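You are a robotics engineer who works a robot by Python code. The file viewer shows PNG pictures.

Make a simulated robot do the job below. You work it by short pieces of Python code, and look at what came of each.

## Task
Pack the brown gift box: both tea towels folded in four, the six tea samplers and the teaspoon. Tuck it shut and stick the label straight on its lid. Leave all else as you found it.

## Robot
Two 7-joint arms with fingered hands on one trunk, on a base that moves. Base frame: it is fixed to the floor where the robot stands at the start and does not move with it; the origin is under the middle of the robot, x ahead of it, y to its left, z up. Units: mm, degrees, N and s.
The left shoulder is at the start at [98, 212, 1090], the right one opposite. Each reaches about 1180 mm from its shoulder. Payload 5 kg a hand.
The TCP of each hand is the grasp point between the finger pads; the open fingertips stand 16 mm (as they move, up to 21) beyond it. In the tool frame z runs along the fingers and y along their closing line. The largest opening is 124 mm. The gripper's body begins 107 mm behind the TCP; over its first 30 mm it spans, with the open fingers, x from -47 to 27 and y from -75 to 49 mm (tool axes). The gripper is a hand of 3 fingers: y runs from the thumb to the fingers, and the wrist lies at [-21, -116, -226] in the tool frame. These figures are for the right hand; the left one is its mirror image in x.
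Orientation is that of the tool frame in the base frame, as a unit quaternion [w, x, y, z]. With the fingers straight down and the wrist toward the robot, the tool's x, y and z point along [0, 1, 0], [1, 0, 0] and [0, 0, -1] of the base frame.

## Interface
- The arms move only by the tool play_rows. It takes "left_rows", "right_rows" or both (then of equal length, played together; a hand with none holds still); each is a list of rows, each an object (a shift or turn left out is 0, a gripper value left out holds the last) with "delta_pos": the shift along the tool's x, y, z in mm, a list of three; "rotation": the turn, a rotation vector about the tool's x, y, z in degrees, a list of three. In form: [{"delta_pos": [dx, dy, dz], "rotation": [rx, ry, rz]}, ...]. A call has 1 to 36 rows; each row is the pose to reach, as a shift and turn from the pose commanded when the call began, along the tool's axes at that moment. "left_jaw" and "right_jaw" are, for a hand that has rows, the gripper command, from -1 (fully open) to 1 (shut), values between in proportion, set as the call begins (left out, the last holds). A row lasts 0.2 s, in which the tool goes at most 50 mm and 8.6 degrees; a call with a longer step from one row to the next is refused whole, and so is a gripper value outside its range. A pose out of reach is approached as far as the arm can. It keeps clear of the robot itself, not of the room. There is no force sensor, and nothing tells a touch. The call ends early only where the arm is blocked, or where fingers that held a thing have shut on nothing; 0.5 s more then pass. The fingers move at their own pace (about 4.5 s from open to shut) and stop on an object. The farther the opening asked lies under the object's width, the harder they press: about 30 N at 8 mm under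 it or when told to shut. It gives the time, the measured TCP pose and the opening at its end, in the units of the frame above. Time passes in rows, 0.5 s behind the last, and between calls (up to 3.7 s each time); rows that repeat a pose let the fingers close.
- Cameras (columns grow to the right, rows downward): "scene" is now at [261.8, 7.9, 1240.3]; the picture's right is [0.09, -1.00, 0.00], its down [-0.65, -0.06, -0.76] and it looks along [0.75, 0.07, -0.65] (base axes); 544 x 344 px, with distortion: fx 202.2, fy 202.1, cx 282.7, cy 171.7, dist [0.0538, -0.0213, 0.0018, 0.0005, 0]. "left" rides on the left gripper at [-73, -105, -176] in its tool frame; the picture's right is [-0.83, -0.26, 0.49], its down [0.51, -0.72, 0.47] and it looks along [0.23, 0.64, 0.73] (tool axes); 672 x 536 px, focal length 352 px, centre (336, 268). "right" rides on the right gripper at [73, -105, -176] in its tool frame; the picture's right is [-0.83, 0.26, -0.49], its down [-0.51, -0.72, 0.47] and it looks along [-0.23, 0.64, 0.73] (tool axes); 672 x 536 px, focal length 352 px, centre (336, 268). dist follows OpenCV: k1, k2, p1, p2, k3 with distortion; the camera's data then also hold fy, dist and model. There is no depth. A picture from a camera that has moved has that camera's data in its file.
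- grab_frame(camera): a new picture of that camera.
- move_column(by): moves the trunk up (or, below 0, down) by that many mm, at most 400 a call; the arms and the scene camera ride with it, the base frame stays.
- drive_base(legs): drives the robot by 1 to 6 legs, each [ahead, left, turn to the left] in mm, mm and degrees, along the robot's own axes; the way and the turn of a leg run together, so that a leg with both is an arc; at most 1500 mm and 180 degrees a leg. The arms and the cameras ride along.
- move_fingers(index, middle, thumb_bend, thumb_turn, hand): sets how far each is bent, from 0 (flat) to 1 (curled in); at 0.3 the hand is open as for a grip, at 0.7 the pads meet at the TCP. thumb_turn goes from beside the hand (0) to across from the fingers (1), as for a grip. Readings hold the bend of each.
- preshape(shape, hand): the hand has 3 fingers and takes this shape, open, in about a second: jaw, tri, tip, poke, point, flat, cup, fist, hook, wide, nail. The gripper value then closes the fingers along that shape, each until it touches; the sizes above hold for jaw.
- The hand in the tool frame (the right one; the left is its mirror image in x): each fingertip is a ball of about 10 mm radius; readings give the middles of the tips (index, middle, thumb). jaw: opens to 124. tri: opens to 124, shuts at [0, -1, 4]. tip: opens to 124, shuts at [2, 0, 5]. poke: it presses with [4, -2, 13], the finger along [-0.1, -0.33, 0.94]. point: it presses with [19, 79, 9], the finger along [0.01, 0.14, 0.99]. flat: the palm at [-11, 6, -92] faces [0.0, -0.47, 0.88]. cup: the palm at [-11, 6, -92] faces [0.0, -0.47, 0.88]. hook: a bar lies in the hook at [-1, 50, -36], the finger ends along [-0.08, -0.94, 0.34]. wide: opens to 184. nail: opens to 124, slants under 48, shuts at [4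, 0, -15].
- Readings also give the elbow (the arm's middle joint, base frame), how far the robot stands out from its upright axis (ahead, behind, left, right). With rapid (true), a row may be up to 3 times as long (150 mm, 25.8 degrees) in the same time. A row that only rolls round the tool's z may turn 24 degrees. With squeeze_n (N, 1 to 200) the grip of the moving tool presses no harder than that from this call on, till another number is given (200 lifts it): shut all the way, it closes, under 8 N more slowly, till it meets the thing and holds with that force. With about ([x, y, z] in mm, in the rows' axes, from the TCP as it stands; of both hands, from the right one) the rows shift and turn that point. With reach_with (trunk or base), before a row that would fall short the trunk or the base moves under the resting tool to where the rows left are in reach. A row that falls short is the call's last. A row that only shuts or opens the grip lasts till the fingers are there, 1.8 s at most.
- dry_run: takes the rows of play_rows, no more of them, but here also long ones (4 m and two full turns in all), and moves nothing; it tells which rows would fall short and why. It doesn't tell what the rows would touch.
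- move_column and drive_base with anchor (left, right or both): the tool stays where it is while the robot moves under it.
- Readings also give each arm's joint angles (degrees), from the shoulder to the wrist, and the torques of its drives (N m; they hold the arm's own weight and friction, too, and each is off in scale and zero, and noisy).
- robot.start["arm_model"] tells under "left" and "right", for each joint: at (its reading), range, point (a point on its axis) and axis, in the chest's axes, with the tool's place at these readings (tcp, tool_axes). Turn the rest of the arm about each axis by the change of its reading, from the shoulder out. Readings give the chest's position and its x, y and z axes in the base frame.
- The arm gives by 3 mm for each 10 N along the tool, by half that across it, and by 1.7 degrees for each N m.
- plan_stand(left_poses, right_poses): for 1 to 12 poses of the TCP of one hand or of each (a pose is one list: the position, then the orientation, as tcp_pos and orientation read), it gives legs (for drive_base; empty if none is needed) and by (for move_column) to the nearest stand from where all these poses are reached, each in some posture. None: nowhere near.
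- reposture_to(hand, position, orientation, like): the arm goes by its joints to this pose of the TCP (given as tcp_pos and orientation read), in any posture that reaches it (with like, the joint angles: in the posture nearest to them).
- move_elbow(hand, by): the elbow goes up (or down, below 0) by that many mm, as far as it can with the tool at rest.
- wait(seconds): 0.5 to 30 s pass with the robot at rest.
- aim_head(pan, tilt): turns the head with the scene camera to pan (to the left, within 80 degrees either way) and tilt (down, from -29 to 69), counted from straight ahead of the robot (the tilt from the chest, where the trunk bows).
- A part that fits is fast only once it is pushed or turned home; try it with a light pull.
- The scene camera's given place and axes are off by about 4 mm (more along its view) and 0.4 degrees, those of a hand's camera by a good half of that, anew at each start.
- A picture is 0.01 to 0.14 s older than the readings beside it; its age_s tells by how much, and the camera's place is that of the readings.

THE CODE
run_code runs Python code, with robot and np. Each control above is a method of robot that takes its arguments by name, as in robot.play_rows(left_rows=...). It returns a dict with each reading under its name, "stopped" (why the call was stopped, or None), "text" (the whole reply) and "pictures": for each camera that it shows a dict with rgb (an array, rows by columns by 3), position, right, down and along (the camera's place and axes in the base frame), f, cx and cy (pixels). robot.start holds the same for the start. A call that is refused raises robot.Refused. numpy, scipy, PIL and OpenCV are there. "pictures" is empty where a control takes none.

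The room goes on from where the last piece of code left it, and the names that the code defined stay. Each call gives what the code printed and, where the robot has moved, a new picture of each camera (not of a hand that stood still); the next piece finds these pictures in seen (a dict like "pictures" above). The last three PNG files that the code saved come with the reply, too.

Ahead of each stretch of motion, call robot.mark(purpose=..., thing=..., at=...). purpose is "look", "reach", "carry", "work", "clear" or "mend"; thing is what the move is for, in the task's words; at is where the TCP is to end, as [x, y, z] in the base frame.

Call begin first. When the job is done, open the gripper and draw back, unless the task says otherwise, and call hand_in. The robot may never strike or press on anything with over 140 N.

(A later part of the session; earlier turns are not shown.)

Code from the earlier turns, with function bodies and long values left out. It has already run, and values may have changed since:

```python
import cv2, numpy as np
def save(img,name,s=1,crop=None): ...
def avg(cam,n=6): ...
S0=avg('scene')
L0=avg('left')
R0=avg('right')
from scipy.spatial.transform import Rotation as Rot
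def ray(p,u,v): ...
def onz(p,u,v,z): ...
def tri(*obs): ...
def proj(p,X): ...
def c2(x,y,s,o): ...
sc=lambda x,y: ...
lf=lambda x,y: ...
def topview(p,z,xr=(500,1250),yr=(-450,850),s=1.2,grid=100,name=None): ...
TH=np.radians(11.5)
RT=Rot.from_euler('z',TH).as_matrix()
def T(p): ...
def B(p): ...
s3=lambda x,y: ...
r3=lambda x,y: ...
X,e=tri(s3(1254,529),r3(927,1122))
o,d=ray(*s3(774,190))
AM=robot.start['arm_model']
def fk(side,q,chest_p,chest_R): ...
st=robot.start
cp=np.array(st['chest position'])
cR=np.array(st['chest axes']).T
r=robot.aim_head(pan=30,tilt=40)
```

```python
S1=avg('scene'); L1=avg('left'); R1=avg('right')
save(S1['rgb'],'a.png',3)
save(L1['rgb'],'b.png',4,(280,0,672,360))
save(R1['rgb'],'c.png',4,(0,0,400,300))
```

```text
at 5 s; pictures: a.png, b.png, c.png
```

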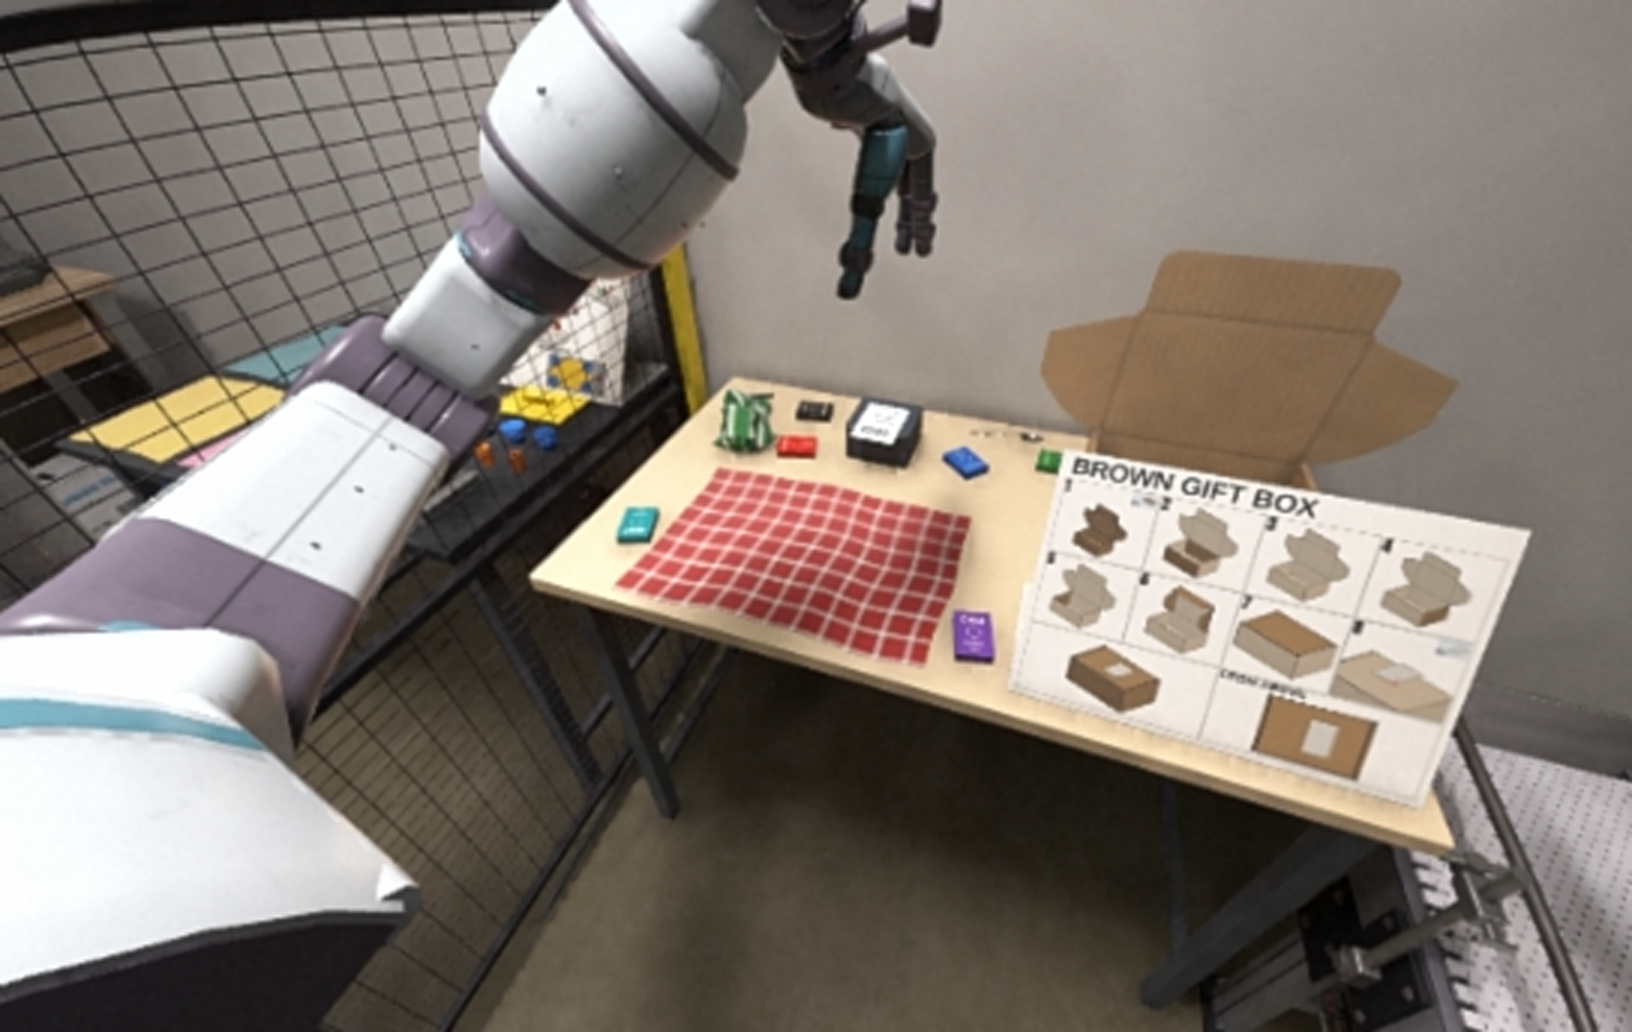

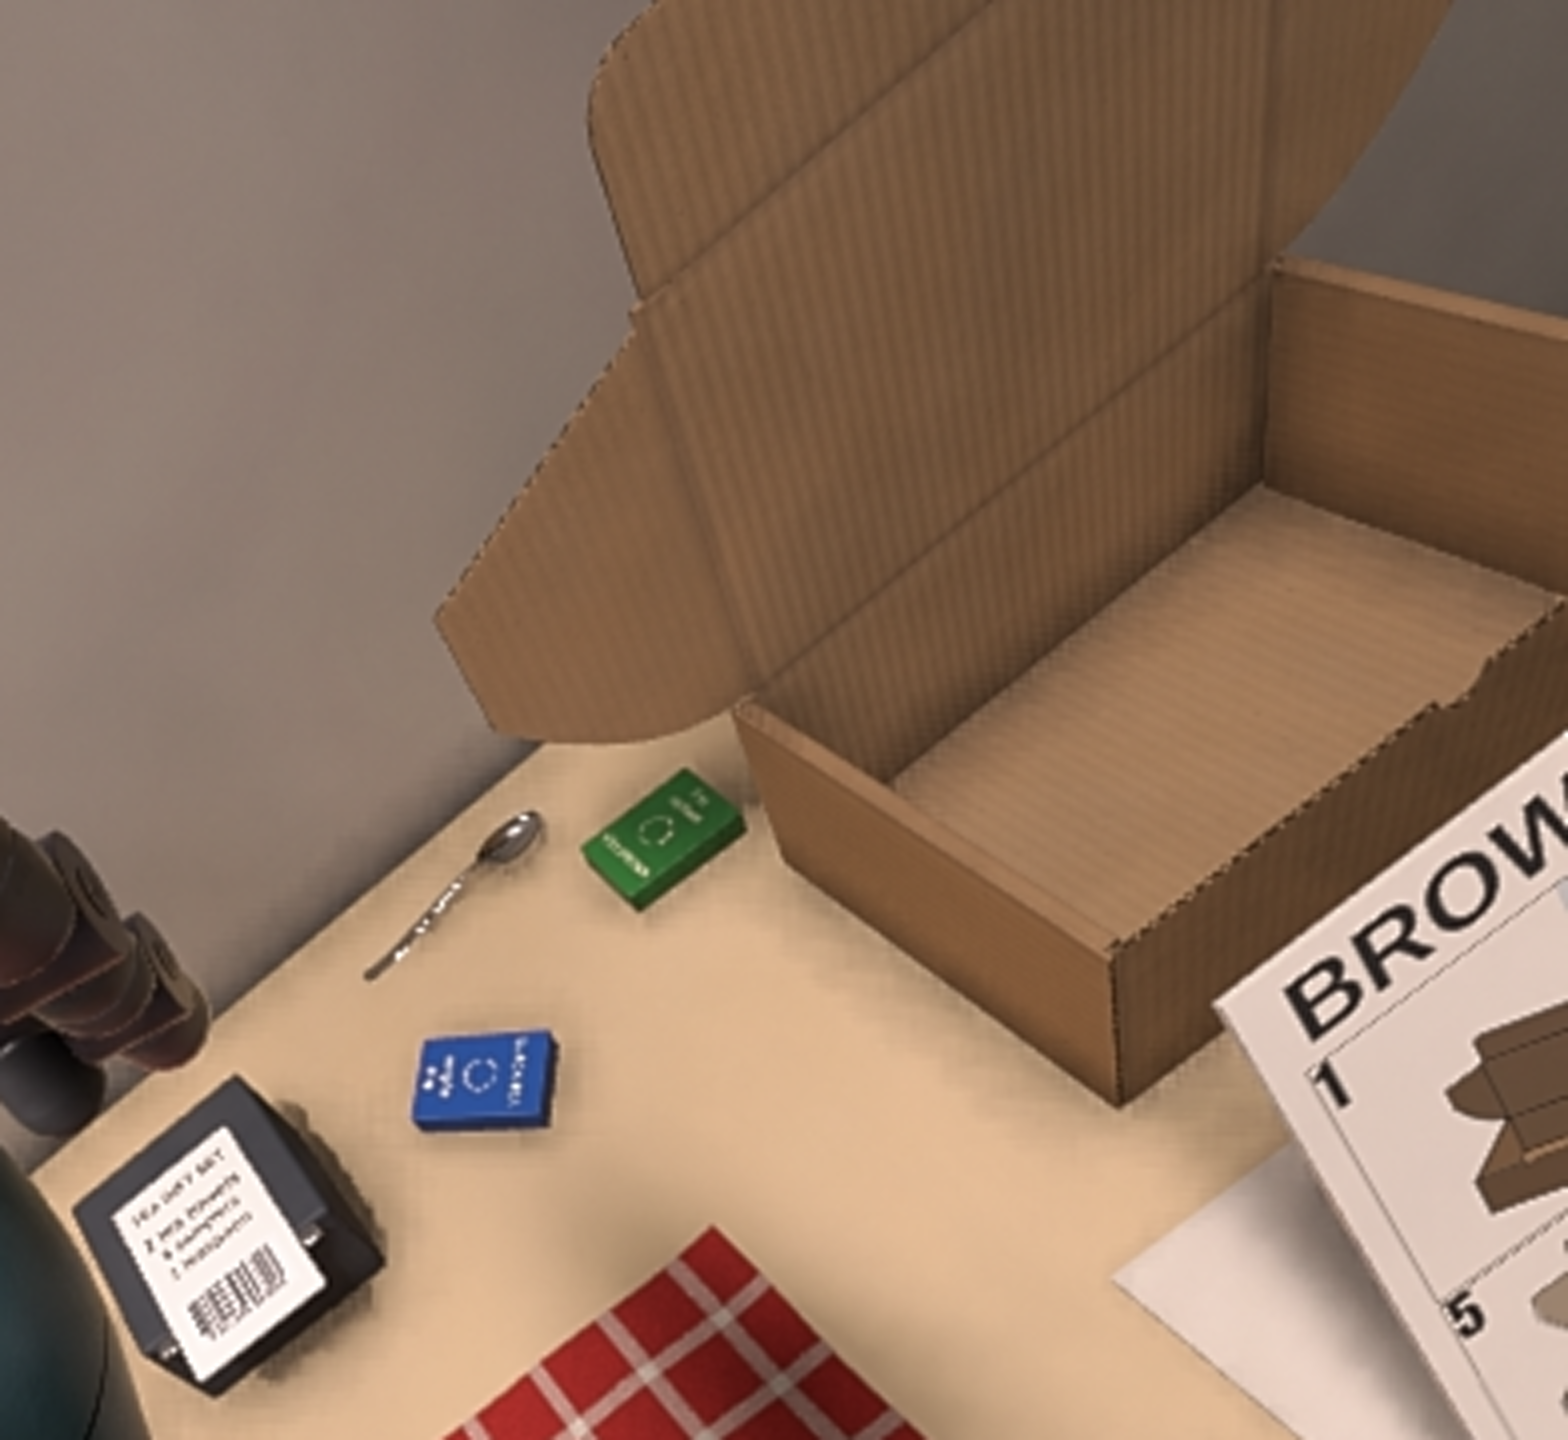

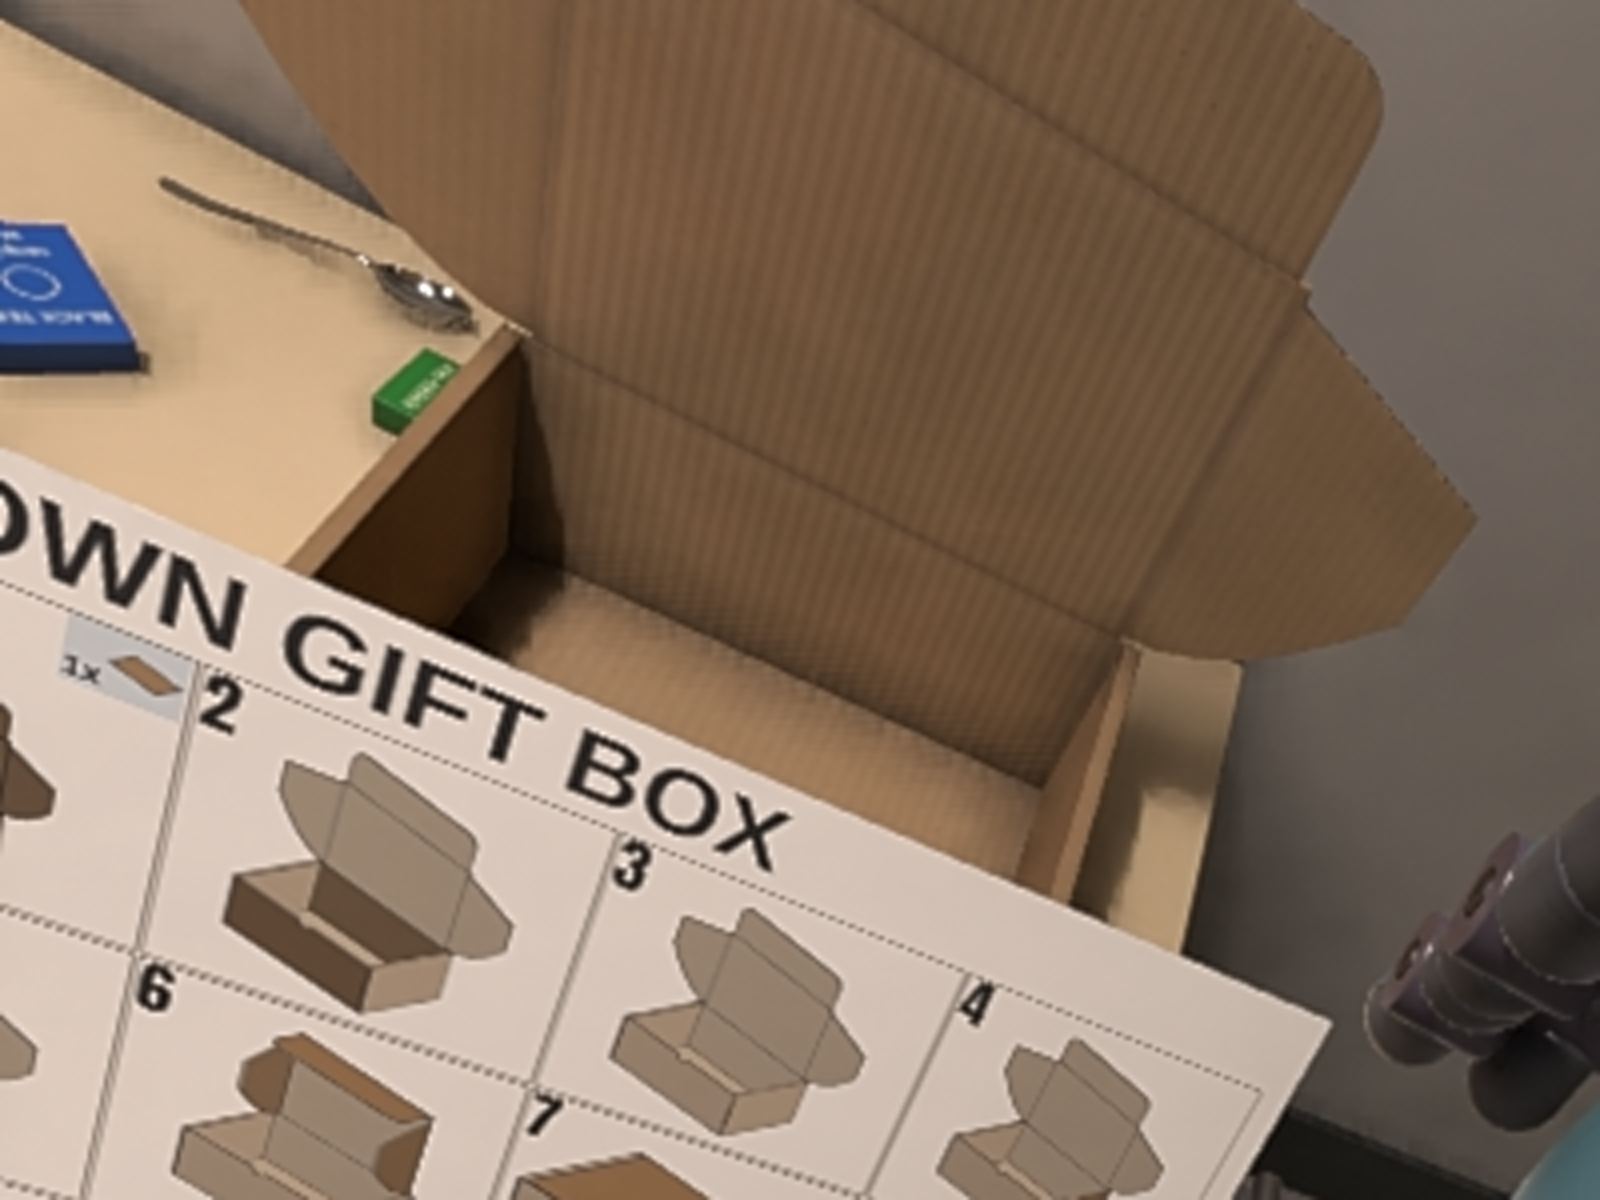

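```python
l1=lambda x,y:(L1,*c2(x,y,4,(280,0)))
r1=lambda x,y:(R1,*c2(x,y,4,(0,0)))
s1=lambda x,y:(S1,*c2(x,y,3,(0,0)))
def pt(n,*o):
    X,e=tri(*o); print(n,T(X),e); return T(X)
pt('towel FR',l1(713,1225),lf(562,714),s1(970,517))
pt('box FLB',l1(1120,1108),lf(975,556))
pt('box FLT',l1(1110,955),lf(958,303))
pt('box BLB',l1(786,860),lf(650,384))
pt('box BLT outer',l1(732,706),lf(580,178),r1(503,325))
pt('box BR inner floor',l1(1264,484),r1(1044,789))
pt('box BR top inner',l1(1272,268),r1(1124,638))
pt('lid top L',l1(632,312),s1(1138,312))
pt('lid top R',r1(1308,290),s1(1375,334))
pt('Lflap tip',l1(435,620),s1(1048,331))
pt('Lflap low',l1(495,732),lf(305,153),s1(1042,375))
pt('Rflap tip',r1(1477,517),s1(1457,382))
pt('Rflap low',r1(1402,624),s1(1437,417))
pt('tuck R',r1(1378,75),s1(1398,272))
pt('tuck L',l1(597,72),s1(1168,255))
pt('sign TL',l1(1213,1003),s1(1063,451),s3(774,190))
pt('sign TR',r1(1332,1023),s1(1530,531),r3(1440,317))
pt('sign base',l1(1112,1279),lf(964,720))
pt('spoon end',l1(368,976),lf(266,536),r1(162,182))
pt('spoon neck',l1(478,862),lf(368,422),r1(375,265))
pt('spoon tip',l1(537,813),lf(428,373),r1(470,312))
pt('blue ctr',l1(479,1076),lf(352,597),r1(30,282))
pt('green ctr',l1(655,831),lf(527,367))
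pt('label near R',l1(327,1287),sc(1147,221))
pt('label near L',l1(200,1381),sc(1021,218))
pt('label far R',l1(228,1127),sc(1188,143))
pt('label far L',l1(111,1215),sc(1075,143))
for x,y in [(440,1030),(590,810),(665,700)]: print('fence',T(onz(*s1(x,y),0)))
print('table',[T(onz(*s1(x,y),867)) for x,y in [(530,577),(733,377),(1452,846)]])
```

```text
towel FR [931.7  60.4 876.2] [2.9, 4.2, 2.2]
box FLB [873.8 -99.7 851.4] [0.3, 0.3]
box FLT [872.7 -98.7 975.9] [0.4, 0.4]
box BLB [1085.2 -103.6  843.8] [0.2, 0.2]
box BLT outer [1091.3 -107.2  962.6] [2.1, 1.2, 2.7]
box BR inner floor [1080.9 -398.3  846.5] [4.8, 4.8]
box BR top inner [1081.5 -397.3  968.8] [3.9, 3.9]
lid top L [1061.7 -103.7 1183. ] [1.2, 1.2]
lid top R [1117.9 -398.4 1159.2] [5.9, 5.9]
Lflap tip [1055.6    5.9 1144.5] [0.3, 0.3]
Lflap low [1075.3    0.5 1063.7] [0.7, 2.3, 2.8]
Rflap tip [1123.2 -517.3 1107.1] [5.6, 5.6]
Rflap low [1067.1 -496.3 1077.3] [10.4, 10.4]
tuck R [1122.8 -385.4 1237.6] [3.8, 3.8]
tuck L [1060.1 -116.1 1257.5] [0.4, 0.4]
sign TL [ 780.7  -39.7 1122. ] [0.3, 3.1, 3.0]
sign TR [ 792.3 -470.3 1110.2] [4.3, 7.2, 3.5]
sign base [821.2 -41.4 855.4] [0.1, 0.1]
spoon end [1227.   100.7  834.9] [4.2, 1.7, 3.5]
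spoon neck [1230.2    5.6  845.9] [4.2, 1.1, 3.5]
spoon tip [1228.8  -40.6  846.1] [4.2, 1.2, 4.4]
blue ctr [1104.5   89.8  851.5] [5.3, 0.7, 4.7]
green ctr [1140.1  -67.3  864.7] [0.4, 0.4]
label near R [1000.   209.9  936.7] [1.6, 1.6]
label near L [1002.6  282.5  939.8] [3.1, 3.1]
label far R [1106.8  205.3  944.4] [1.7, 1.7]
label far L [1113.3  280.1  943.9] [3.6, 3.6]
fence [189.5 835.3   0. ]
fence [618.4 823.2   0. ]
fence [936.8 814.8   0. ]
table [array([609.9, 646.2, 867. ]), array([1263.9,  651.4,  867. ]), array([ 597.9, -463.5,  867. ])]
at 5 s; pictures: none, as the robot has not moved
```

```python
from scipy.optimize import least_squares
for p,c in ((S0,'scene'),(S1,'scene'),(L0,'left'),(L1,'left'),(R0,'right'),(R1,'right')): p['cam']=c
OBS={
'towelFR':[l1(713,1225),lf(562,714),s1(970,517),sc(1421,363)],
'towelNR':[sc(1360,722),(L0,648,465),s1(925,664),(L1,617,478)],
'towelFL':[sc(606,404),(L0,177,443),s1(718,468),(L1,276,456)],
'towelNL':[sc(148,836),s1(616,584)],
'boxFLB':[l1(1120,1108),lf(975,556)],
'boxFLT':[l1(1110,955),lf(958,303)],
'boxBLB':[l1(786,860),lf(650,384)],
'boxBLT':[l1(732,706),lf(580,178),r1(503,325)],
'boxBRfloor':[l1(1264,484),r1(1044,789)],
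'boxBRtopin':[l1(1272,268),r1(1124,638)],
'lidTL':[l1(632,312),s1(1138,312),s3(829,62)],
'lidTR':[r1(1308,290),s1(1375,334),s3(1079,58)],
'Lflaptip':[l1(435,620),s1(1048,331),s3(732,113)],
'Lflaplow':[l1(495,732),lf(305,153),s1(1042,375)],
'Rflaptip':[r1(1477,517),s1(1457,382),s3(1160,102)],
'signTL':[l1(1213,1003),s1(1063,451),s3(774,190)],
'signTR':[r1(1332,1023),s1(1530,531),r3(1440,317),s3(1286,175)],
'signBR':[s3(1254,529),r3(927,1122),s1(1422,806),(R1,243,412)],
'signBL':[s3(798,561),s1(1009,690)],
'signbase':[l1(1112,1279),lf(964,720)],
'spoonend':[l1(368,976),lf(266,536),r1(162,182)],
'spoonneck':[l1(478,862),lf(368,422),r1(375,265)],
'spoontip':[l1(537,813),lf(428,373),r1(470,312)],
'blue':[l1(479,1076),lf(352,597),r1(30,282),sc(1378,241)],
'green':[l1(655,831),lf(527,367)],
'chai':[(L0,622,356),(L1,604,407),sc(1473,594),s1(973,632)],
'labNR':[l1(327,1287),sc(1147,221)],
'labNL':[l1(200,1381),sc(1021,218)],
'labFR':[l1(228,1127),sc(1188,143)],
'labFL':[l1(111,1215),sc(1075,143)],
'tableNR':[s3(1290,558),s1(1452,846),(R1,254,428)],
}
ONT={'towelFR':2,'towelNR':2,'towelFL':2,'towelNL':2,'boxFLB':0,'boxBLB':0,'signbase':2,'tableNR':0,'boxBRfloor':3}
def corr(p,m):
    Rc=np.stack([p['right'],p['down'],p['along']],1)
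    Rn=Rc@Rot.from_rotvec(np.radians(m[3:])).as_matrix()
    q=dict(p); q['position']=np.array(p['position'])+Rc@m[:3]; q['right'],q['down'],q['along']=Rn.T
    return q
def bundle(OBS,ONT,z0=860):
    names=list(OBS); shots=[]
    for n in names:
        for o in OBS[n]:
            if not any(o[0] is s for s in shots): shots.append(o[0])
    cams=['scene','left','right']
    X0=np.concatenate([tri(*OBS[n])[0] for n in names]); nP=len(X0)
    x0=np.concatenate([X0,np.zeros(18),np.zeros(6*len(shots)),[z0]])
    def f(x):
        X=x[:nP].reshape(-1,3); M=x[nP:nP+18].reshape(3,6); E=x[nP+18:-1].reshape(-1,6); res=[]
        cs={id(s):corr(s,M[cams.index(s['cam'])]+E[i]) for i,s in enumerate(shots)}
        for i,n in enumerate(names):
            for p,u,v in OBS[n]: res+=list((proj(cs[id(p)],X[i])[0]-[u,v])/0.6)
            if n in ONT: res.append((X[i,2]-x[-1]-ONT[n])/2)
        res+=list(M[0]/[3,3,5,.3,.3,.3])+list(M[1]/[2,2,3,.2,.2,.2])+list(M[2]/[2,2,3,.2,.2,.2])
        for i,s in enumerate(shots): res+=list(E[i]/([1,1,1,.1,.1,.1] if s['cam']=='scene' else [2,2,2,.2,.2,.2]))
        return np.array(res)
    s=least_squares(f,x0,loss='soft_l1')
    x=s.x; print('cost',s.cost,'table z',x[-1]); print(np.round(x[nP:nP+18].reshape(3,6),2).tolist()); print(np.round(x[nP+18:-1].reshape(-1,6),2).tolist())
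    return {n:T(x[3*i:3*i+3]) for i,n in enumerate(names)},dict(zip(cams,x[nP:nP+18].reshape(3,6))),x[-1]
PTS,MOUNT,ZT=bundle(OBS,ONT)
for n,v in PTS.items(): print(n,v)
```

```text
cost 32.34477695281869 table z 850.0219993229903
[[1.03, 2.57, -4.47, -0.31, 0.29, -0.2], [-0.19, -1.36, 4.67, 0.22, -0.0, -0.12], [-1.33, -0.38, -7.47, -0.05, -0.14, 0.0]]
[[0.62, -0.8, 0.98, 0.01, -0.01, -0.02], [-0.85, -0.39, 0.24, 0.18, 0.01, -0.1], [-0.04, 0.33, -0.32, -0.03, 0.0, 0.04], [0.15, -0.1, 0.17, 0.01, 0.02, -0.06], [-0.65, -0.2, -0.78, -0.04, -0.12, 0.07], [-0.51, -0.17, -0.52, -0.01, -0.01, -0.06]]
towelFR [952.5  54.  851.8]
towelNR [637.9  59.7 852.9]
towelFL [943.  514.9 852.6]
towelNL [628.1 519.6 852.1]
boxFLB [ 881.2 -102.7  850.4]
boxFLT [ 878.6 -100.4  976.2]
boxBLB [1087.3 -104.   849.7]
boxBLT [1083.5 -102.3  972.6]
boxBRfloor [1078.1 -392.2  853.1]
boxBRtopin [1079.6 -391.4  973.6]
lidTL [1083.8 -114.8 1171.3]
lidTR [1076.5 -389.7 1173.8]
Lflaptip [1083.6   -2.6 1125.7]
Lflaplow [1082.3   -1.7 1061.3]
Rflaptip [1071.1 -498.4 1130.8]
signTL [ 788.1  -43.9 1115.8]
signTR [ 779.8 -464.2 1118.1]
signBR [ 627.9 -460.9  864.3]
signBL [630.4 -44.3 861.5]
signbase [829.1 -44.7 852.3]
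spoonend [1211.    99.4  853. ]
spoonneck [1216.4    7.2  861.8]
spoontip [1215.7  -37.8  861.5]
blue [1091.6   88.7  869.6]
green [1142.9  -68.5  869.2]
chai [701.8  10.6 867.2]
labNR [1013.1  210.5  923.9]
labNL [1016.1  285.6  925.9]
labFR [1122.8  206.   931.1]
labFL [1130.1  283.8  929.2]
tableNR [ 609.4 -489.8  846.8]
at 5 s; pictures: none, as the robot has not moved
```

```python
ST=r
cp=np.array(r['chest position']); cR=np.array(r['chest axes']).T
p,R,pts=fk('left',r['left_joint angles'],cp,cR); print(p,np.array(pts), S1['position'])
def segdist(o,d,a,b):
    ts=np.linspace(-0.2,1.3,151); Pn=a+np.outer(ts,b-a); w=Pn-o; dist=np.linalg.norm(w-np.outer(w@d,d),axis=1); i=dist.argmin(); return round(ts[i]*np.linalg.norm(b-a)),round(dist[i])
for x,y in [(478,150),(490,90),(560,5),(748,130),(735,190),(680,245),(780,50),(465,215),(590,285),(385,335),(490,395)]:
    print((x,y),segdist(*ray(*s1(x,y)),pts[4],pts[5]))
print('upper')
for x,y in [(300,385),(440,470),(130,520),(360,600),(370,316),(490,415)]:
    print((x,y),segdist(*ray(*s1(x,y)),pts[1],pts[3]))
d=robot.dry_run(left_rows=[{'delta_pos':[0,0,400]}]); print(d)
```

```text
[ 710.4  316.3 1304.9] [[  39.5  127.8 1333.8]
 [  39.5  211.6 1333.8]
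 [ 124.3  322.6 1300.7]
 [ 347.7  568.4 1245.2]
 [ 445.9  509.6 1335.6]
 [ 595.1  336.9 1530.7]
 [ 628.1  337.1 1486.7]] [ 157.6   42.8 1506.5]
(478, 150) (66, 63)
(490, 90) (102, 75)
(560, 5) (171, 71)
(748, 130) (210, 49)
(735, 190) (177, 68)
(680, 245) (117, 65)
(780, 50) (258, 33)
(465, 215) (21, 48)
(590, 285) (42, 38)
(385, 335) (-60, 54)
(490, 395) (-60, 46)
upper
(300, 385) (427, 56)
(440, 470) (432, 40)
(130, 520) (240, 50)
(360, 600) (254, 39)
(370, 316) (605, 70)
(490, 415) (581, 53)
{'stopped': None, 'text': 'every row is in reach\nleft fingertips at the last pose, as now bent (base frame): [[781.0, 310.0, 901.0], [782.0, 335.0, 901.0], [638.0, 319.0, 904.0]]', 'every row is in reach': '', 'left fingertips at the last pose, as now bent (base frame)': [[781.0, 310.0, 901.0], [782.0, 335.0, 901.0], [638.0, 319.0, 904.0]], 'pictures': {}}
at 5 s; pictures: scene
```

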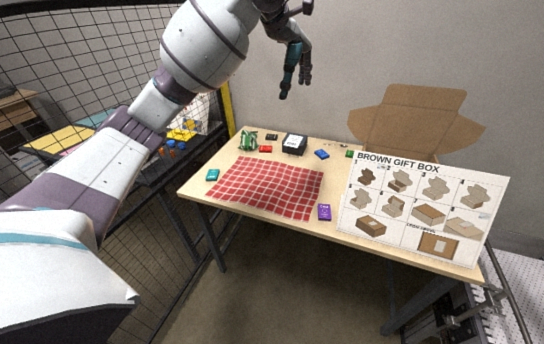

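```python
ZT=850.
R_DOWN=np.array([[0,1,0],[1,0,0],[0,0,-1.]]).T
def ori(yaw=0,pitch=0,roll=0):
    """tool orientation in table frame. yaw about vertical; pitch>0 tilts fingers forward (toward tool y); roll>0 tilts fingers toward tool +x"""
    return Rot.from_euler('z',yaw,degrees=True).as_matrix()@R_DOWN@Rot.from_euler('x',-pitch,degrees=True).as_matrix()@Rot.from_euler('y',roll,degrees=True).as_matrix()
def rv(a,t):
    K=np.array([[0,-a[2],a[1]],[a[2],0,-a[0]],[-a[1],a[0],0]]); return np.eye(3)+np.sin(t)*K+(1-np.cos(t))*K@K
AX={s:[np.array(a)/np.linalg.norm(a) for a in AM[s]['axis']] for s in AM}; PT={s:np.array(AM[s]['point']) for s in AM}
def fkj(side,q,ch):
    cp,cR=ch; m=AM[side]; R=cR.copy(); t=cp.copy(); pts=[]; axs=[]
    for i in range(7):
        a=AX[side][i]; p=PT[side][i]; pts.append(R@p+t); axs.append(R@a)
        Ri=rv(a,np.radians(q[i]-m['at'][i])); t=R@(p-Ri@p)+t; R=R@Ri
    tcp=R@np.array(m['tcp'])+t; Rt=R@np.array(m['tool_axes']).T
    pts=np.array(pts); axs=np.array(axs)
    J=np.vstack([np.cross(axs,tcp-pts).T,axs.T*300])
    return tcp,Rt,pts,J
def ik(side,q,p,R,ch,it=40):
    q=np.array(q,float); lo,hi=np.array(AM[side]['range']).T
    for _ in range(it):
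        tcp,Rt,pts,J=fkj(side,q,ch)
        e=np.concatenate([p-tcp,300*Rot.from_matrix(R@Rt.T).as_rotvec()])
        n=np.linalg.norm(e)
        if n<0.5: break
        if n>60: e*=60/n
        dq=np.degrees(J.T@np.linalg.solve(J@J.T+100*np.eye(6),e))
        bad=((q+dq>hi-1)&(dq>0))|((q+dq<lo+1)&(dq<0))
        if bad.any():
            J=J*(~bad); dq=np.degrees(J.T@np.linalg.solve(J@J.T+100*np.eye(6),e))
        q=np.clip(q+dq,lo+1,hi-1)
    return q,n
def spheres(side,q,ch):
    tcp,R,pts,J=fkj(side,q,ch); out=[]
    for t in np.linspace(0.3,1,5): out.append((pts[1]+(pts[3]-pts[1])*t,60,'upper'))
    out.append((pts[3],85,'elbow'))
    out.append(((pts[3]+pts[4])/2,65,'fore'))
    d=(pts[5]-pts[4]); d/=np.linalg.norm(d)
    for s,rr in [(0,55),(60,62),(110,74),(160,72),(210,55),(260,45),(300,48)]: out.append((pts[4]+d*s,rr,'fore'))
    out.append((pts[6],42,'wrist'))
    m=1 if side=='right' else -1
    for pp,rr,n in [([73,-105,-185],30,'cam'),([-8,-50,-150],40,'palm'),([-8,-10,-115],38,'palm'),([-5,25,-85],32,'knuckle'),([0,-50,-90],28,'thumb')]:
        out.append((tcp+R@(np.array(pp)*[m,1,1]),rr,n))
    return out
def boxd(c,ctr,Rb,h):
    l=np.abs((c-ctr)@Rb)-h; return np.linalg.norm(np.maximum(l,0))+min(l.max(),0)
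sd=np.array([155,0,262.]); sl=np.linalg.norm(sd); sd/=sl
OBST={'sign':(np.array([707,-254,986.]),np.stack([sd,[0,1,0],np.cross(sd,[0,1,0])],1),np.array([sl/2,212,4])),
 'fence':(np.array([500,860,1000.]),np.eye(3),np.array([1500,55,1000])),
 'wall':(np.array([1340,0,1000.]),np.eye(3),np.array([50,2000,1500])),
 'table':(np.array([930,80,835.]),np.eye(3),np.array([325,570,15])),
 'disp':(np.array([1085,245,890.]),np.eye(3),np.array([65,58,42])),
 'lid':(np.array([1082,-252,1055.]),np.eye(3),np.array([4,140,205])),
 'flaps':(np.array([1080,-252,1075.]),np.eye(3),np.array([4,250,95])),
 'bfront':(np.array([882,-252,912.]),np.eye(3),np.array([2,150,63])),
 'bleft':(np.array([982,-107,912.]),np.eye(3),np.array([102,5,63])),
 'bright':(np.array([982,-397,912.]),np.eye(3),np.array([102,5,63]))}
def clear(side,q,ch,skip=()):
    best={}
    for c,rr,n in spheres(side,q,ch):
        for k,(ctr,Rb,h) in OBST.items():
            if k in skip: continue
            d=boxd(c,ctr,Rb,h)-rr
            if k not in best or d<best[k][0]: best[k]=(round(d),n)
    return dict(sorted(best.items(),key=lambda kv:kv[1][0])[:3])
def chest_at(u,v,head=0,x=20.3,z=1339.5,bow=16.5):
    Rz=Rot.from_euler('z',head,degrees=True).as_matrix()
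    return np.array([u,v,0.])+Rz@np.array([x,0,z]), Rz@Rot.from_euler('y',bow,degrees=True).as_matrix()
def simpath(side,q,poses,ch,verbose=True):
    q=np.array(q,float)
    for p,R in poses:
        p0,R0,_,_=fkj(side,q,ch); w=Rot.from_matrix(R@R0.T).as_rotvec()
        n=int(max(np.linalg.norm(p-p0)/30,np.degrees(np.linalg.norm(w))/6))+1
        for i in range(1,n+1): q,e=ik(side,q,p0+(p-p0)*i/n,Rot.from_rotvec(w*i/n).as_matrix()@R0,ch)
        if verbose: print(side,np.array(p),'err',round(e),'q',np.round(q),'elb',np.round(fkj(side,q,ch)[2][3]),clear(side,q,ch))
    return q
A=lambda *a:np.array(a,float)
for u,v,h in [(200,50,0),(200,150,0),(250,150,-10)]:
    ch=chest_at(u,v,h); print('stand',u,v,h)
    simpath('right',ST['right_joint angles'],[(A(700,80,1150),ori()),(A(655,80,868),ori()),(A(925,80,868),ori()),(A(925,80,868),ori(-30))],ch)
    simpath('left',ST['left_joint angles'],[(A(650,495,868),ori()),(A(920,495,868),ori()),(A(1060,570,900),ori())],ch)
```

```text
stand 200 50 0
right [ 700.   80. 1150.] err 0 q [  93.   28.  -71.  136. -128.  114.  -88.] elb [ 669. -355. 1241.] {'sign': (81, 'elbow'), 'bfront': (255, 'elbow'), 'bright': (257, 'elbow')}
right [655.  80. 868.] err 0 q [  74.   31.  -96.  132. -163.   98.  -82.] elb [ 596. -381. 1099.] {'sign': (64, 'elbow'), 'table': (71, 'knuckle'), 'bfront': (225, 'elbow')}
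right [925.  80. 868.] err 0 q [  82.   27.  -88.   98. -149.   74. -101.] elb [ 644. -348. 1154.] {'sign': (-65, 'fore'), 'table': (71, 'knuckle'), 'disp': (102, 'knuckle')}
right [925.  80. 868.] err 0 q [  80.   20.  -85.   93. -151.   96.  -78.] elb [ 653. -292. 1128.] {'sign': (-63, 'fore'), 'table': (71, 'knuckle'), 'bfront': (107, 'fore')}
left [650. 495. 868.] err 0 q [ 24.  96. -49. 130.  19. -36.  78.] elb [ 260.  740. 1360.] {'fence': (-20, 'elbow'), 'table': (71, 'knuckle'), 'disp': (366, 'knuckle')}
left [920. 495. 868.] err 0 q [ 47.  61. -41.  97.  47. -54.  31.] elb [ 391.  671. 1134.] {'fence': (49, 'elbow'), 'table': (71, 'knuckle'), 'disp': (180, 'knuckle')}
left [1060.  570.  900.] err 0 q [ 64.  49. -42.  67.  56. -55.   8.] elb [ 502.  610. 1133.] {'table': (103, 'knuckle'), 'fence': (110, 'elbow'), 'wall': (173, 'knuckle')}
stand 200 150 0
right [ 700.   80. 1150.] err 0 q [  85.   41.  -60.  142. -128.  112.  -98.] elb [ 601. -352. 1209.] {'sign': (116, 'elbow'), 'table': (274, 'elbow'), 'bfront': (279, 'elbow')}
right [655.  80. 868.] err 0 q [  81.   45. -104.  137. -163.   88.  -81.] elb [ 561. -378. 1168.] {'table': (71, 'knuckle'), 'sign': (85, 'knuckle'), 'bfront': (235, 'knuckle')}
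right [925.  80. 868.] err 0 q [  89.   38.  -97.  103. -146.   66.  -99.] elb [ 621. -325. 1210.] {'sign': (-49, 'fore'), 'table': (71, 'knuckle'), 'disp': (102, 'knuckle')}
right [925.  80. 868.] err 0 q [  86.   31.  -93.  100. -146.   88.  -75.] elb [ 641. -278. 1184.] {'sign': (-45, 'fore'), 'table': (71, 'knuckle'), 'disp': (115, 'knuckle')}
left [650. 495. 868.] err 0 q [ 20.  83. -40. 136.  20. -54.  73.] elb [ 272.  834. 1256.] {'fence': (-114, 'elbow'), 'table': (71, 'knuckle'), 'disp': (366, 'knuckle')}
left [920. 495. 868.] err 0 q [ 48.  54. -42. 102.  38. -62.  39.] elb [ 420.  737. 1095.] {'fence': (-17, 'elbow'), 'table': (71, 'knuckle'), 'disp': (180, 'knuckle')}
left [1060.  570.  900.] err 0 q [ 63.  46. -43.  76.  48. -59.  19.] elb [ 512.  688. 1112.] {'fence': (32, 'elbow'), 'table': (103, 'knuckle'), 'wall': (173, 'knuckle')}
stand 250 150 -10
right [ 700.   80. 1150.] err 4 q [  87.   30.  -64.  143. -128.  113.  -97.] elb [ 619. -348. 1207.] {'sign': (99, 'elbow'), 'bfront': (264, 'elbow'), 'bright': (267, 'elbow')}
right [655.  80. 868.] err 0 q [  94.   32. -120.  139. -161.   87.  -70.] elb [ 617. -358. 1224.] {'table': (71, 'knuckle'), 'sign': (85, 'knuckle'), 'bfront': (235, 'knuckle')}
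right [925.  80. 868.] err 0 q [ 101.   25. -113.  105. -143.   61.  -88.] elb [ 657. -315. 1276.] {'sign': (-40, 'fore'), 'table': (71, 'knuckle'), 'disp': (102, 'knuckle')}
right [925.  80. 868.] err 0 q [  97.   20. -109.  101. -139.   84.  -66.] elb [ 676. -273. 1247.] {'sign': (-35, 'fore'), 'table': (71, 'knuckle'), 'disp': (115, 'knuckle')}
left [650. 495. 868.] err 6 q [ 52. 100. -89. 143.  -0. -48.  98.] elb [ 383.  826. 1371.] {'fence': (-106, 'elbow'), 'table': (68, 'knuckle'), 'disp': (364, 'knuckle')}
left [920. 495. 868.] err 0 q [ 64.  80. -74. 114.  36. -48.  66.] elb [ 500.  792. 1259.] {'fence': (-72, 'elbow'), 'table': (71, 'knuckle'), 'disp': (180, 'knuckle')}
left [1060.  570.  900.] err 0 q [ 72.  72. -72.  91.  55. -45.  41.] elb [ 554.  764. 1243.] {'fence': (-44, 'elbow'), 'table': (103, 'knuckle'), 'wall': (173, 'knuckle')}
at 5 s; pictures: none, as the robot has not moved
```

```python
def armarm(ql,qr,ch):
    return min((round(np.linalg.norm(a[0]-b[0])-a[1]-b[1]),a[2],b[2]) for a in spheres('left',ql,ch) for b in spheres('right',qr,ch))
for u,v,h in [(200,50,0),(230,30,10),(150,60,0)]:
    ch=chest_at(u,v,h); print('stand',u,v,h)
    ql=ST['left_joint angles']; qr=ST['right_joint angles']
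    for (pl,pr) in [((A(915,480,1000),ori(-45)),(A(680,300,1150),ori(30))),((A(915,490,868),ori(-45)),(A(660,490,868),ori(45))),((A(915,290,1050),ori(-45)),(A(660,290,1050),ori(45))),((A(915,80,875),ori(-45)),(A(660,80,875),ori(45)))]:
        ql=simpath('left',ql,[pl],ch); qr=simpath('right',qr,[pr],ch); print('   gap',armarm(ql,qr,ch))
    simpath('left',ql,[(A(950,100,1150),ori(-60)),(A(980,-250,1150),ori(-70)),(A(980,-250,880),ori(-70))],ch)
```

```text
stand 200 50 0
left [ 915.  480. 1000.] err 0 q [ 54.  60. -30.  91.  85. -69. -30.] elb [ 421.  667. 1152.] {'fence': (53, 'elbow'), 'table': (203, 'knuckle'), 'disp': (207, 'knuckle')}
right [ 680.  300. 1150.] err 0 q [  91.    6.  -72.  120. -133.  102. -110.] elb [ 705. -174. 1218.] {'sign': (40, 'elbow'), 'bfront': (214, 'elbow'), 'bleft': (221, 'elbow')}
   gap (156, 'cam', 'knuckle')
left [915. 490. 868.] err 0 q [ 47.  56. -32.  84.  83. -60. -39.] elb [ 410.  649. 1107.] {'fence': (71, 'elbow'), 'table': (71, 'knuckle'), 'disp': (161, 'knuckle')}
right [660. 490. 868.] err 0 q [  77.  -10.  -94.   90. -151.   71. -120.] elb [ 642.  -47. 1099.] {'sign': (25, 'elbow'), 'table': (71, 'knuckle'), 'bfront': (189, 'elbow')}
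   gap (73, 'fore', 'palm')
left [ 915.  290. 1050.] err 0 q [ 63.  49. -37. 104.  71. -75.  -8.] elb [ 496.  611. 1127.] {'fence': (109, 'elbow'), 'disp': (188, 'knuckle'), 'table': (213, 'elbow')}
right [ 660.  290. 1050.] err 0 q [  87.   12.  -82.  123. -136.   85. -120.] elb [ 689. -229. 1181.] {'sign': (26, 'elbow'), 'bfront': (196, 'elbow'), 'bleft': (219, 'elbow')}
   gap (84, 'cam', 'palm')
left [915.  80. 875.] err 0 q [ 57.  30. -49.  98.  48. -66.   3.] elb [ 534.  480. 1025.] {'table': (78, 'knuckle'), 'disp': (116, 'palm'), 'sign': (118, 'cam')}
right [660.  80. 875.] err 0 q [  74.   42.  -91.  131. -151.   63. -129.] elb [ 558. -458. 1130.] {'sign': (75, 'palm'), 'table': (78, 'knuckle'), 'bfront': (241, 'palm')}
   gap (84, 'cam', 'palm')
left [ 950.  100. 1150.] err 0 q [ 79.  29. -43.  95.  72. -85. -10.] elb [ 631.  476. 1157.] {'flaps': (120, 'knuckle'), 'lid': (191, 'knuckle'), 'sign': (216, 'knuckle')}
left [ 980. -250. 1150.] err 0 q [ 90.  -5. -54.  63.  65. -77. -14.] elb [ 700.  189. 1221.] {'lid': (53, 'knuckle'), 'flaps': (73, 'knuckle'), 'sign': (131, 'fore')}
left [ 980. -250.  880.] err 0 q [ 75.  -6. -60.  54.  60. -60. -25.] elb [ 651.  183. 1100.] {'sign': (0, 'fore'), 'bfront': (51, 'thumb'), 'flaps': (52, 'knuckle')}
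stand 230 30 10
left [ 915.  480. 1000.] err 0 q [ 62.  50. -36.  89.  82. -74. -33.] elb [ 420.  635. 1127.] {'fence': (85, 'elbow'), 'table': (203, 'knuckle'), 'disp': (207, 'knuckle')}
right [ 680.  300. 1150.] err 0 q [  91.   11.  -71.  125. -133.  108. -103.] elb [ 770. -148. 1214.] {'sign': (11, 'elbow'), 'bfront': (178, 'elbow'), 'bleft': (181, 'elbow')}
   gap (156, 'cam', 'knuckle')
left [915. 490. 868.] err 0 q [ 55.  47. -37.  81.  80. -65. -42.] elb [ 406.  615. 1083.] {'table': (71, 'knuckle'), 'fence': (105, 'elbow'), 'disp': (161, 'knuckle')}
right [660. 490. 868.] err 0 q [  77.   -3.  -92.   95. -153.   76. -113.] elb [ 701.  -37. 1097.] {'sign': (-27, 'elbow'), 'table': (71, 'knuckle'), 'bfront': (142, 'elbow')}
   gap (54, 'fore', 'palm')
left [ 915.  290. 1050.] err 0 q [ 67.  40. -41. 102.  71. -77. -11.] elb [ 487.  586. 1112.] {'fence': (134, 'elbow'), 'disp': (188, 'knuckle'), 'table': (203, 'elbow')}
right [ 660.  290. 1050.] err 0 q [  86.   18.  -81.  128. -139.   91. -112.] elb [ 758. -207. 1178.] {'sign': (-21, 'elbow'), 'bfront': (152, 'elbow'), 'bleft': (170, 'elbow')}
   gap (81, 'fore', 'knuckle')
left [915.  80. 875.] err 0 q [ 59.  23. -54.  97.  48. -67.  -1.] elb [ 519.  461. 1016.] {'table': (78, 'knuckle'), 'disp': (116, 'palm'), 'sign': (118, 'cam')}
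right [660.  80. 875.] err 0 q [  71.   49.  -92.  138. -159.   68. -118.] elb [ 638. -456. 1137.] {'sign': (47, 'elbow'), 'table': (78, 'knuckle'), 'bfront': (211, 'elbow')}
   gap (84, 'cam', 'palm')
left [ 950.  100. 1150.] err 0 q [ 80.  21. -47.  94.  72. -86. -12.] elb [ 620.  463. 1155.] {'flaps': (120, 'knuckle'), 'lid': (191, 'knuckle'), 'sign': (216, 'knuckle')}
left [ 980. -250. 1150.] err 0 q [ 90. -13. -57.  63.  66. -77. -15.] elb [ 694.  185. 1221.] {'lid': (53, 'knuckle'), 'flaps': (73, 'knuckle'), 'sign': (129, 'fore')}
left [ 980. -250.  880.] err 0 q [ 74. -13. -64.  54.  60. -60. -26.] elb [ 644.  176. 1098.] {'sign': (-4, 'fore'), 'bfront': (51, 'thumb'), 'flaps': (52, 'knuckle')}
stand 150 60 0
left [ 915.  480. 1000.] err 0 q [ 61.  54. -33.  84.  82. -71. -33.] elb [ 419.  647. 1142.] {'fence': (73, 'elbow'), 'table': (203, 'knuckle'), 'disp': (207, 'knuckle')}
right [ 680.  300. 1150.] err 0 q [  91.    8.  -71.  116. -133.   98. -116.] elb [ 654. -185. 1217.] {'sign': (76, 'elbow'), 'bfront': (246, 'elbow'), 'bleft': (254, 'elbow')}
   gap (156, 'cam', 'knuckle')
left [915. 490. 868.] err 0 q [ 54.  50. -34.  76.  81. -63. -41.] elb [ 407.  628. 1097.] {'table': (71, 'knuckle'), 'fence': (92, 'elbow'), 'disp': (161, 'knuckle')}
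right [660. 490. 868.] err 0 q [  76.   -8.  -91.   87. -149.   68. -126.] elb [ 594.  -50. 1097.] {'sign': (65, 'elbow'), 'table': (71, 'knuckle'), 'bfront': (230, 'elbow')}
   gap (62, 'fore', 'palm')
left [ 915.  290. 1050.] err 0 q [ 67.  44. -39.  96.  70. -75. -11.] elb [ 483.  590. 1128.] {'fence': (130, 'elbow'), 'disp': (188, 'knuckle'), 'table': (218, 'elbow')}
right [ 660.  290. 1050.] err 0 q [  86.   14.  -79.  118. -135.   82. -126.] elb [ 635. -237. 1178.] {'sign': (71, 'elbow'), 'bfront': (233, 'elbow'), 'table': (243, 'elbow')}
   gap (84, 'cam', 'palm')
left [915.  80. 875.] err 0 q [ 61.  27. -50.  89.  50. -64.  -1.] elb [ 514.  461. 1036.] {'table': (78, 'knuckle'), 'disp': (116, 'palm'), 'sign': (118, 'cam')}
right [660.  80. 875.] err 0 q [  73.   43.  -86.  126. -146.   60. -136.] elb [ 503. -450. 1128.] {'sign': (75, 'palm'), 'table': (78, 'knuckle'), 'bfront': (241, 'palm')}
   gap (84, 'cam', 'palm')
left [ 950.  100. 1150.] err 0 q [ 82.  26. -44.  85.  71. -84. -15.] elb [ 602.  455. 1172.] {'flaps': (120, 'knuckle'), 'lid': (191, 'knuckle'), 'sign': (216, 'knuckle')}
left [ 980. -250. 1150.] err 0 q [ 94. -10. -52.  47.  67. -74. -23.] elb [ 649.  158. 1256.] {'lid': (53, 'knuckle'), 'flaps': (73, 'knuckle'), 'sign': (134, 'fore')}
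left [ 980. -250.  880.] err 0 q [ 80. -13. -56.  34.  64. -57. -36.] elb [ 608.  132. 1146.] {'sign': (-33, 'fore'), 'bfront': (51, 'thumb'), 'flaps': (52, 'knuckle')}
at 5 s; pictures: none, as the robot has not moved
```

```python
def swivels(side,q,p,R,ch,step=10,n=14):
    q,e=ik(side,q,p,R,ch,it=150)
    if e>2: return []
    out=[q]
    for sg in (1,-1):
        qq=q.copy(); prev=None
        for i in range(n):
            J=fkj(side,qq,ch)[3]; nv=np.linalg.svd(J)[2][-1]
            if prev is None: nv=nv*sg
            elif nv@prev<0: nv=-nv
            prev=nv; q2,e=ik(side,qq+nv*step,p,R,ch)
            if e>2 or np.abs(q2-qq).max()<1: break
            qq=q2; out.append(qq)
    return out
def bestpost(side,q,p,R,ch,skip=()):
    c=[(list(clear(side,x,ch,skip).values())[0][0],x) for x in swivels(side,q,p,R,ch)]
    if not c: return None
    b=max(c,key=lambda t:t[0]); return b[1]
for u,v in [(150,50),(220,50),(300,50)]:
    ch=chest_at(u,v); print('stand',u,v)
    for side,yaw,pit in [('left',-90,0),('left',-70,0),('left',-90,-20),('right',0,0),('right',0,-20),('right',30,-15)]:
        for p in [A(980,-160,885),A(980,-340,885)]:
            q=bestpost(side,ST[side+'_joint angles'],p,ori(yaw,pit),ch,skip=('table',))
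            print(side,yaw,pit,p,None if q is None else (np.round(q),np.round(fkj(side,q,ch)[2][3]),clear(side,q,ch,('table',))))
```

```text
stand 150 50
left -90 0 [ 980. -160.  885.] (array([ 81.,  -6., -56.,  37.,  78., -69., -62.]), array([ 625.,  186., 1146.]), {'bleft': (-28, 'thumb'), 'flaps': (27, 'fore'), 'lid': (42, 'wrist')})
left -90 0 [ 980. -340.  885.] None
left -70 0 [ 980. -160.  885.] (array([ 77.,   0., -59.,  52.,  67., -61., -32.]), array([ 614.,  233., 1113.]), {'bleft': (-27, 'thumb'), 'sign': (43, 'fore'), 'bfront': (51, 'thumb')})
left -70 0 [ 980. -340.  885.] None
left -90 -20 [ 980. -160.  885.] (array([ 92., -18., -83.,  14.,  91., -71., -61.]), array([ 619.,   76., 1227.]), {'bleft': (6, 'thumb'), 'sign': (7, 'fore'), 'flaps': (27, 'fore')})
left -90 -20 [ 980. -340.  885.] None
right 0 0 [ 980. -160.  885.] (array([ 122.,   29., -146.,   88., -128.,   28.,  -86.]), array([ 611., -374., 1419.]), {'sign': (13, 'fore'), 'bfront': (18, 'thumb'), 'bleft': (20, 'thumb')})
right 0 0 [ 980. -340.  885.] (array([ 121.,   43., -146.,   83., -117.,   20., -112.]), array([ 547., -475., 1398.]), {'sign': (2, 'fore'), 'bright': (13, 'palm'), 'bfront': (18, 'thumb')})
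right 0 -20 [ 980. -160.  885.] (array([ 105.,   34., -114.,   73.,  -96.,   54., -136.]), array([ 604., -401., 1309.]), {'lid': (13, 'knuckle'), 'flaps': (17, 'knuckle'), 'bleft': (21, 'knuckle')})
right 0 -20 [ 980. -340.  885.] (array([ 104.,   45., -112.,   66.,  -90.,   52., -155.]), array([ 553., -473., 1302.]), {'bright': (11, 'palm'), 'sign': (13, 'fore'), 'lid': (13, 'knuckle')})
right 30 -15 [ 980. -160.  885.] None
right 30 -15 [ 980. -340.  885.] None
stand 220 50
left -90 0 [ 980. -160.  885.] (array([ 74.,   3., -59.,  60.,  75., -69., -48.]), array([ 676.,  256., 1095.]), {'bleft': (-28, 'thumb'), 'flaps': (27, 'fore'), 'lid': (42, 'wrist')})
left -90 0 [ 980. -340.  885.] (array([ 88., -21., -82.,  24., 100., -56., -57.]), array([ 674.,   60., 1199.]), {'bright': (-5, 'knuckle'), 'sign': (-2, 'fore'), 'flaps': (27, 'fore')})
left -70 0 [ 980. -160.  885.] (array([ 72.,   6., -61.,  70.,  62., -62., -21.]), array([ 665.,  284., 1078.]), {'bleft': (-27, 'thumb'), 'flaps': (51, 'knuckle'), 'bfront': (51, 'thumb')})
left -70 0 [ 980. -340.  885.] (array([ 89., -13., -90.,  43.,  86., -44., -18.]), array([ 697.,  122., 1195.]), {'sign': (-2, 'fore'), 'bright': (-2, 'knuckle'), 'flaps': (51, 'knuckle')})
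left -90 -20 [ 980. -160.  885.] (array([ 81.,  -5., -67.,  51.,  66., -79., -41.]), array([ 694.,  191., 1143.]), {'bleft': (6, 'thumb'), 'flaps': (27, 'fore'), 'lid': (29, 'fore')})
left -90 -20 [ 980. -340.  885.] None
right 0 0 [ 980. -160.  885.] (array([ 124.,   34., -145.,  100., -139.,   35.,  -78.]), array([ 657., -413., 1426.]), {'sign': (18, 'fore'), 'bfront': (18, 'thumb'), 'bleft': (20, 'thumb')})
right 0 0 [ 980. -340.  885.] (array([ 124.,   51., -145.,   95., -132.,   26., -102.]), array([ 569., -522., 1400.]), {'sign': (4, 'fore'), 'bright': (13, 'palm'), 'bfront': (18, 'thumb')})
right 0 -20 [ 980. -160.  885.] (array([ 101.,   42., -106.,   87., -107.,   59., -128.]), array([ 636., -456., 1289.]), {'lid': (13, 'knuckle'), 'flaps': (17, 'knuckle'), 'sign': (19, 'fore')})
right 0 -20 [ 980. -340.  885.] (array([ 105.,   53., -112.,   82.,  -98.,   52., -146.]), array([ 574., -523., 1310.]), {'bright': (11, 'palm'), 'lid': (13, 'knuckle'), 'flaps': (17, 'knuckle')})
right 30 -15 [ 980. -160.  885.] (array([  96.,   45., -100.,   87., -103.,   52., -163.]), array([ 617., -474., 1264.]), {'bleft': (-3, 'knuckle'), 'sign': (2, 'fore'), 'lid': (24, 'knuckle')})
right 30 -15 [ 980. -340.  885.] None
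stand 300 50
left -90 0 [ 980. -160.  885.] (array([ 70.,   9., -62.,  78.,  71., -69., -36.]), array([ 733.,  305., 1062.]), {'bleft': (-28, 'thumb'), 'flaps': (27, 'fore'), 'lid': (42, 'wrist')})
left -90 0 [ 980. -340.  885.] (array([ 75., -11., -66.,  55.,  69., -63., -37.]), array([ 742.,  135., 1106.]), {'bright': (-5, 'knuckle'), 'flaps': (27, 'fore'), 'sign': (28, 'fore')})
left -70 0 [ 980. -160.  885.] (array([ 68.,  11., -64.,  85.,  57., -64., -10.]), array([ 722.,  325., 1051.]), {'bleft': (-27, 'thumb'), 'flaps': (51, 'knuckle'), 'bfront': (51, 'thumb')})
left -70 0 [ 980. -340.  885.] (array([ 74.,  -8., -69.,  64.,  54., -59.,  -7.]), array([ 740.,  160., 1090.]), {'bright': (-2, 'knuckle'), 'sign': (17, 'fore'), 'bleft': (49, 'fore')})
left -90 -20 [ 980. -160.  885.] (array([ 77.,   2., -69.,  70.,  64., -82., -29.]), array([ 762.,  243., 1108.]), {'bleft': (6, 'thumb'), 'flaps': (27, 'fore'), 'lid': (29, 'fore')})
left -90 -20 [ 980. -340.  885.] (array([ 86., -22., -81.,  37.,  74., -71., -33.]), array([ 745.,   50., 1190.]), {'bright': (-32, 'knuckle'), 'sign': (6, 'fore'), 'flaps': (27, 'fore')})
right 0 0 [ 980. -160.  885.] (array([ 121.,   44., -139.,  113., -146.,   46.,  -78.]), array([ 697., -475., 1398.]), {'sign': (18, 'fore'), 'bfront': (18, 'thumb'), 'bleft': (20, 'thumb')})
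right 0 0 [ 980. -340.  885.] (array([ 126.,   60., -145.,  107., -142.,   32.,  -98.]), array([ 589., -568., 1390.]), {'sign': (3, 'fore'), 'bright': (13, 'palm'), 'bfront': (18, 'thumb')})
right 0 -20 [ 980. -160.  885.] (array([ 127.,   34., -146.,  101., -101.,   36., -109.]), array([ 732., -413., 1446.]), {'lid': (14, 'knuckle'), 'flaps': (18, 'knuckle'), 'bleft': (21, 'knuckle')})
right 0 -20 [ 980. -340.  885.] (array([  99.,   62., -104.,   96., -108.,   56., -140.]), array([ 589., -569., 1292.]), {'bright': (11, 'palm'), 'sign': (12, 'fore'), 'lid': (13, 'knuckle')})
right 30 -15 [ 980. -160.  885.] (array([  90.,   52.,  -92.,  101., -113.,   57., -155.]), array([ 648., -517., 1240.]), {'bleft': (-3, 'knuckle'), 'sign': (-2, 'fore'), 'lid': (24, 'knuckle')})
right 30 -15 [ 980. -340.  885.] None
at 5 s; pictures: none, as the robot has not moved
```

```python
for p in (S0,S1,L0,L1,R0,R1):
    if not p.get('fixed'):
        q=corr(p,MOUNT[p['cam']]*(1 if p['cam']=='scene' else 0.7)); p.update(q); p['fixed']=True
save(S0['rgb'],'a.png',4,(0,0,200,344))
save(L1['rgb'],'b.png',6,(0,360,260,536))
def bear(p,u,v):
    o,d=ray(p,u,v); o=T(o); d=T(d); return o,d
for n,ob in dict(S0=s3(200,225),S1=s1(686,340),L1=(L1,180,396)).items():
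    o,d=bear(*ob); print(n,[np.round(o+d*(uu-o[0])/d[0]) for uu in (1200,1250,1300)])
for ob in [s1(30,35),s1(300,8),s1(440,1030),s1(590,810),s1(665,700),s3(440,700),s3(280,1020)]:
    o,d=bear(*ob); print([np.round(o+d*(vv-o[1])/d[1]) for vv in (740,780,820)])
```

```text
S0 [array([1200.,  698.,  988.]), array([1250.,  737.,  975.]), array([1300.,  776.,  962.])]
S1 [array([1200.,  707.,  961.]), array([1250.,  741.,  935.]), array([1300.,  775.,  909.])]
L1 [array([1200.,  697.,  888.]), array([1250.,  750.,  835.]), array([1300.,  802.,  781.])]
[array([ 501.,  740., 1487.]), array([ 520.,  780., 1486.]), array([ 539.,  820., 1485.])]
[array([ 718.,  740., 1490.]), array([ 749.,  780., 1489.]), array([ 780.,  820., 1488.])]
[array([179., 740., 146.]), array([180., 780.,  72.]), array([181., 820.,  -2.])]
[array([572., 740., 123.]), array([594., 780.,  48.]), array([617., 820., -28.])]
[array([871., 740., 107.]), array([909., 780.,  30.]), array([948., 820., -46.])]
[array([1086.,  740.,   64.]), array([1129.,  780.,    4.]), array([1171.,  820.,  -56.])]
[array([544., 740.,  98.]), array([559., 780.,  40.]), array([574., 820., -18.])]
at 5 s; pictures: a.png, b.png
```

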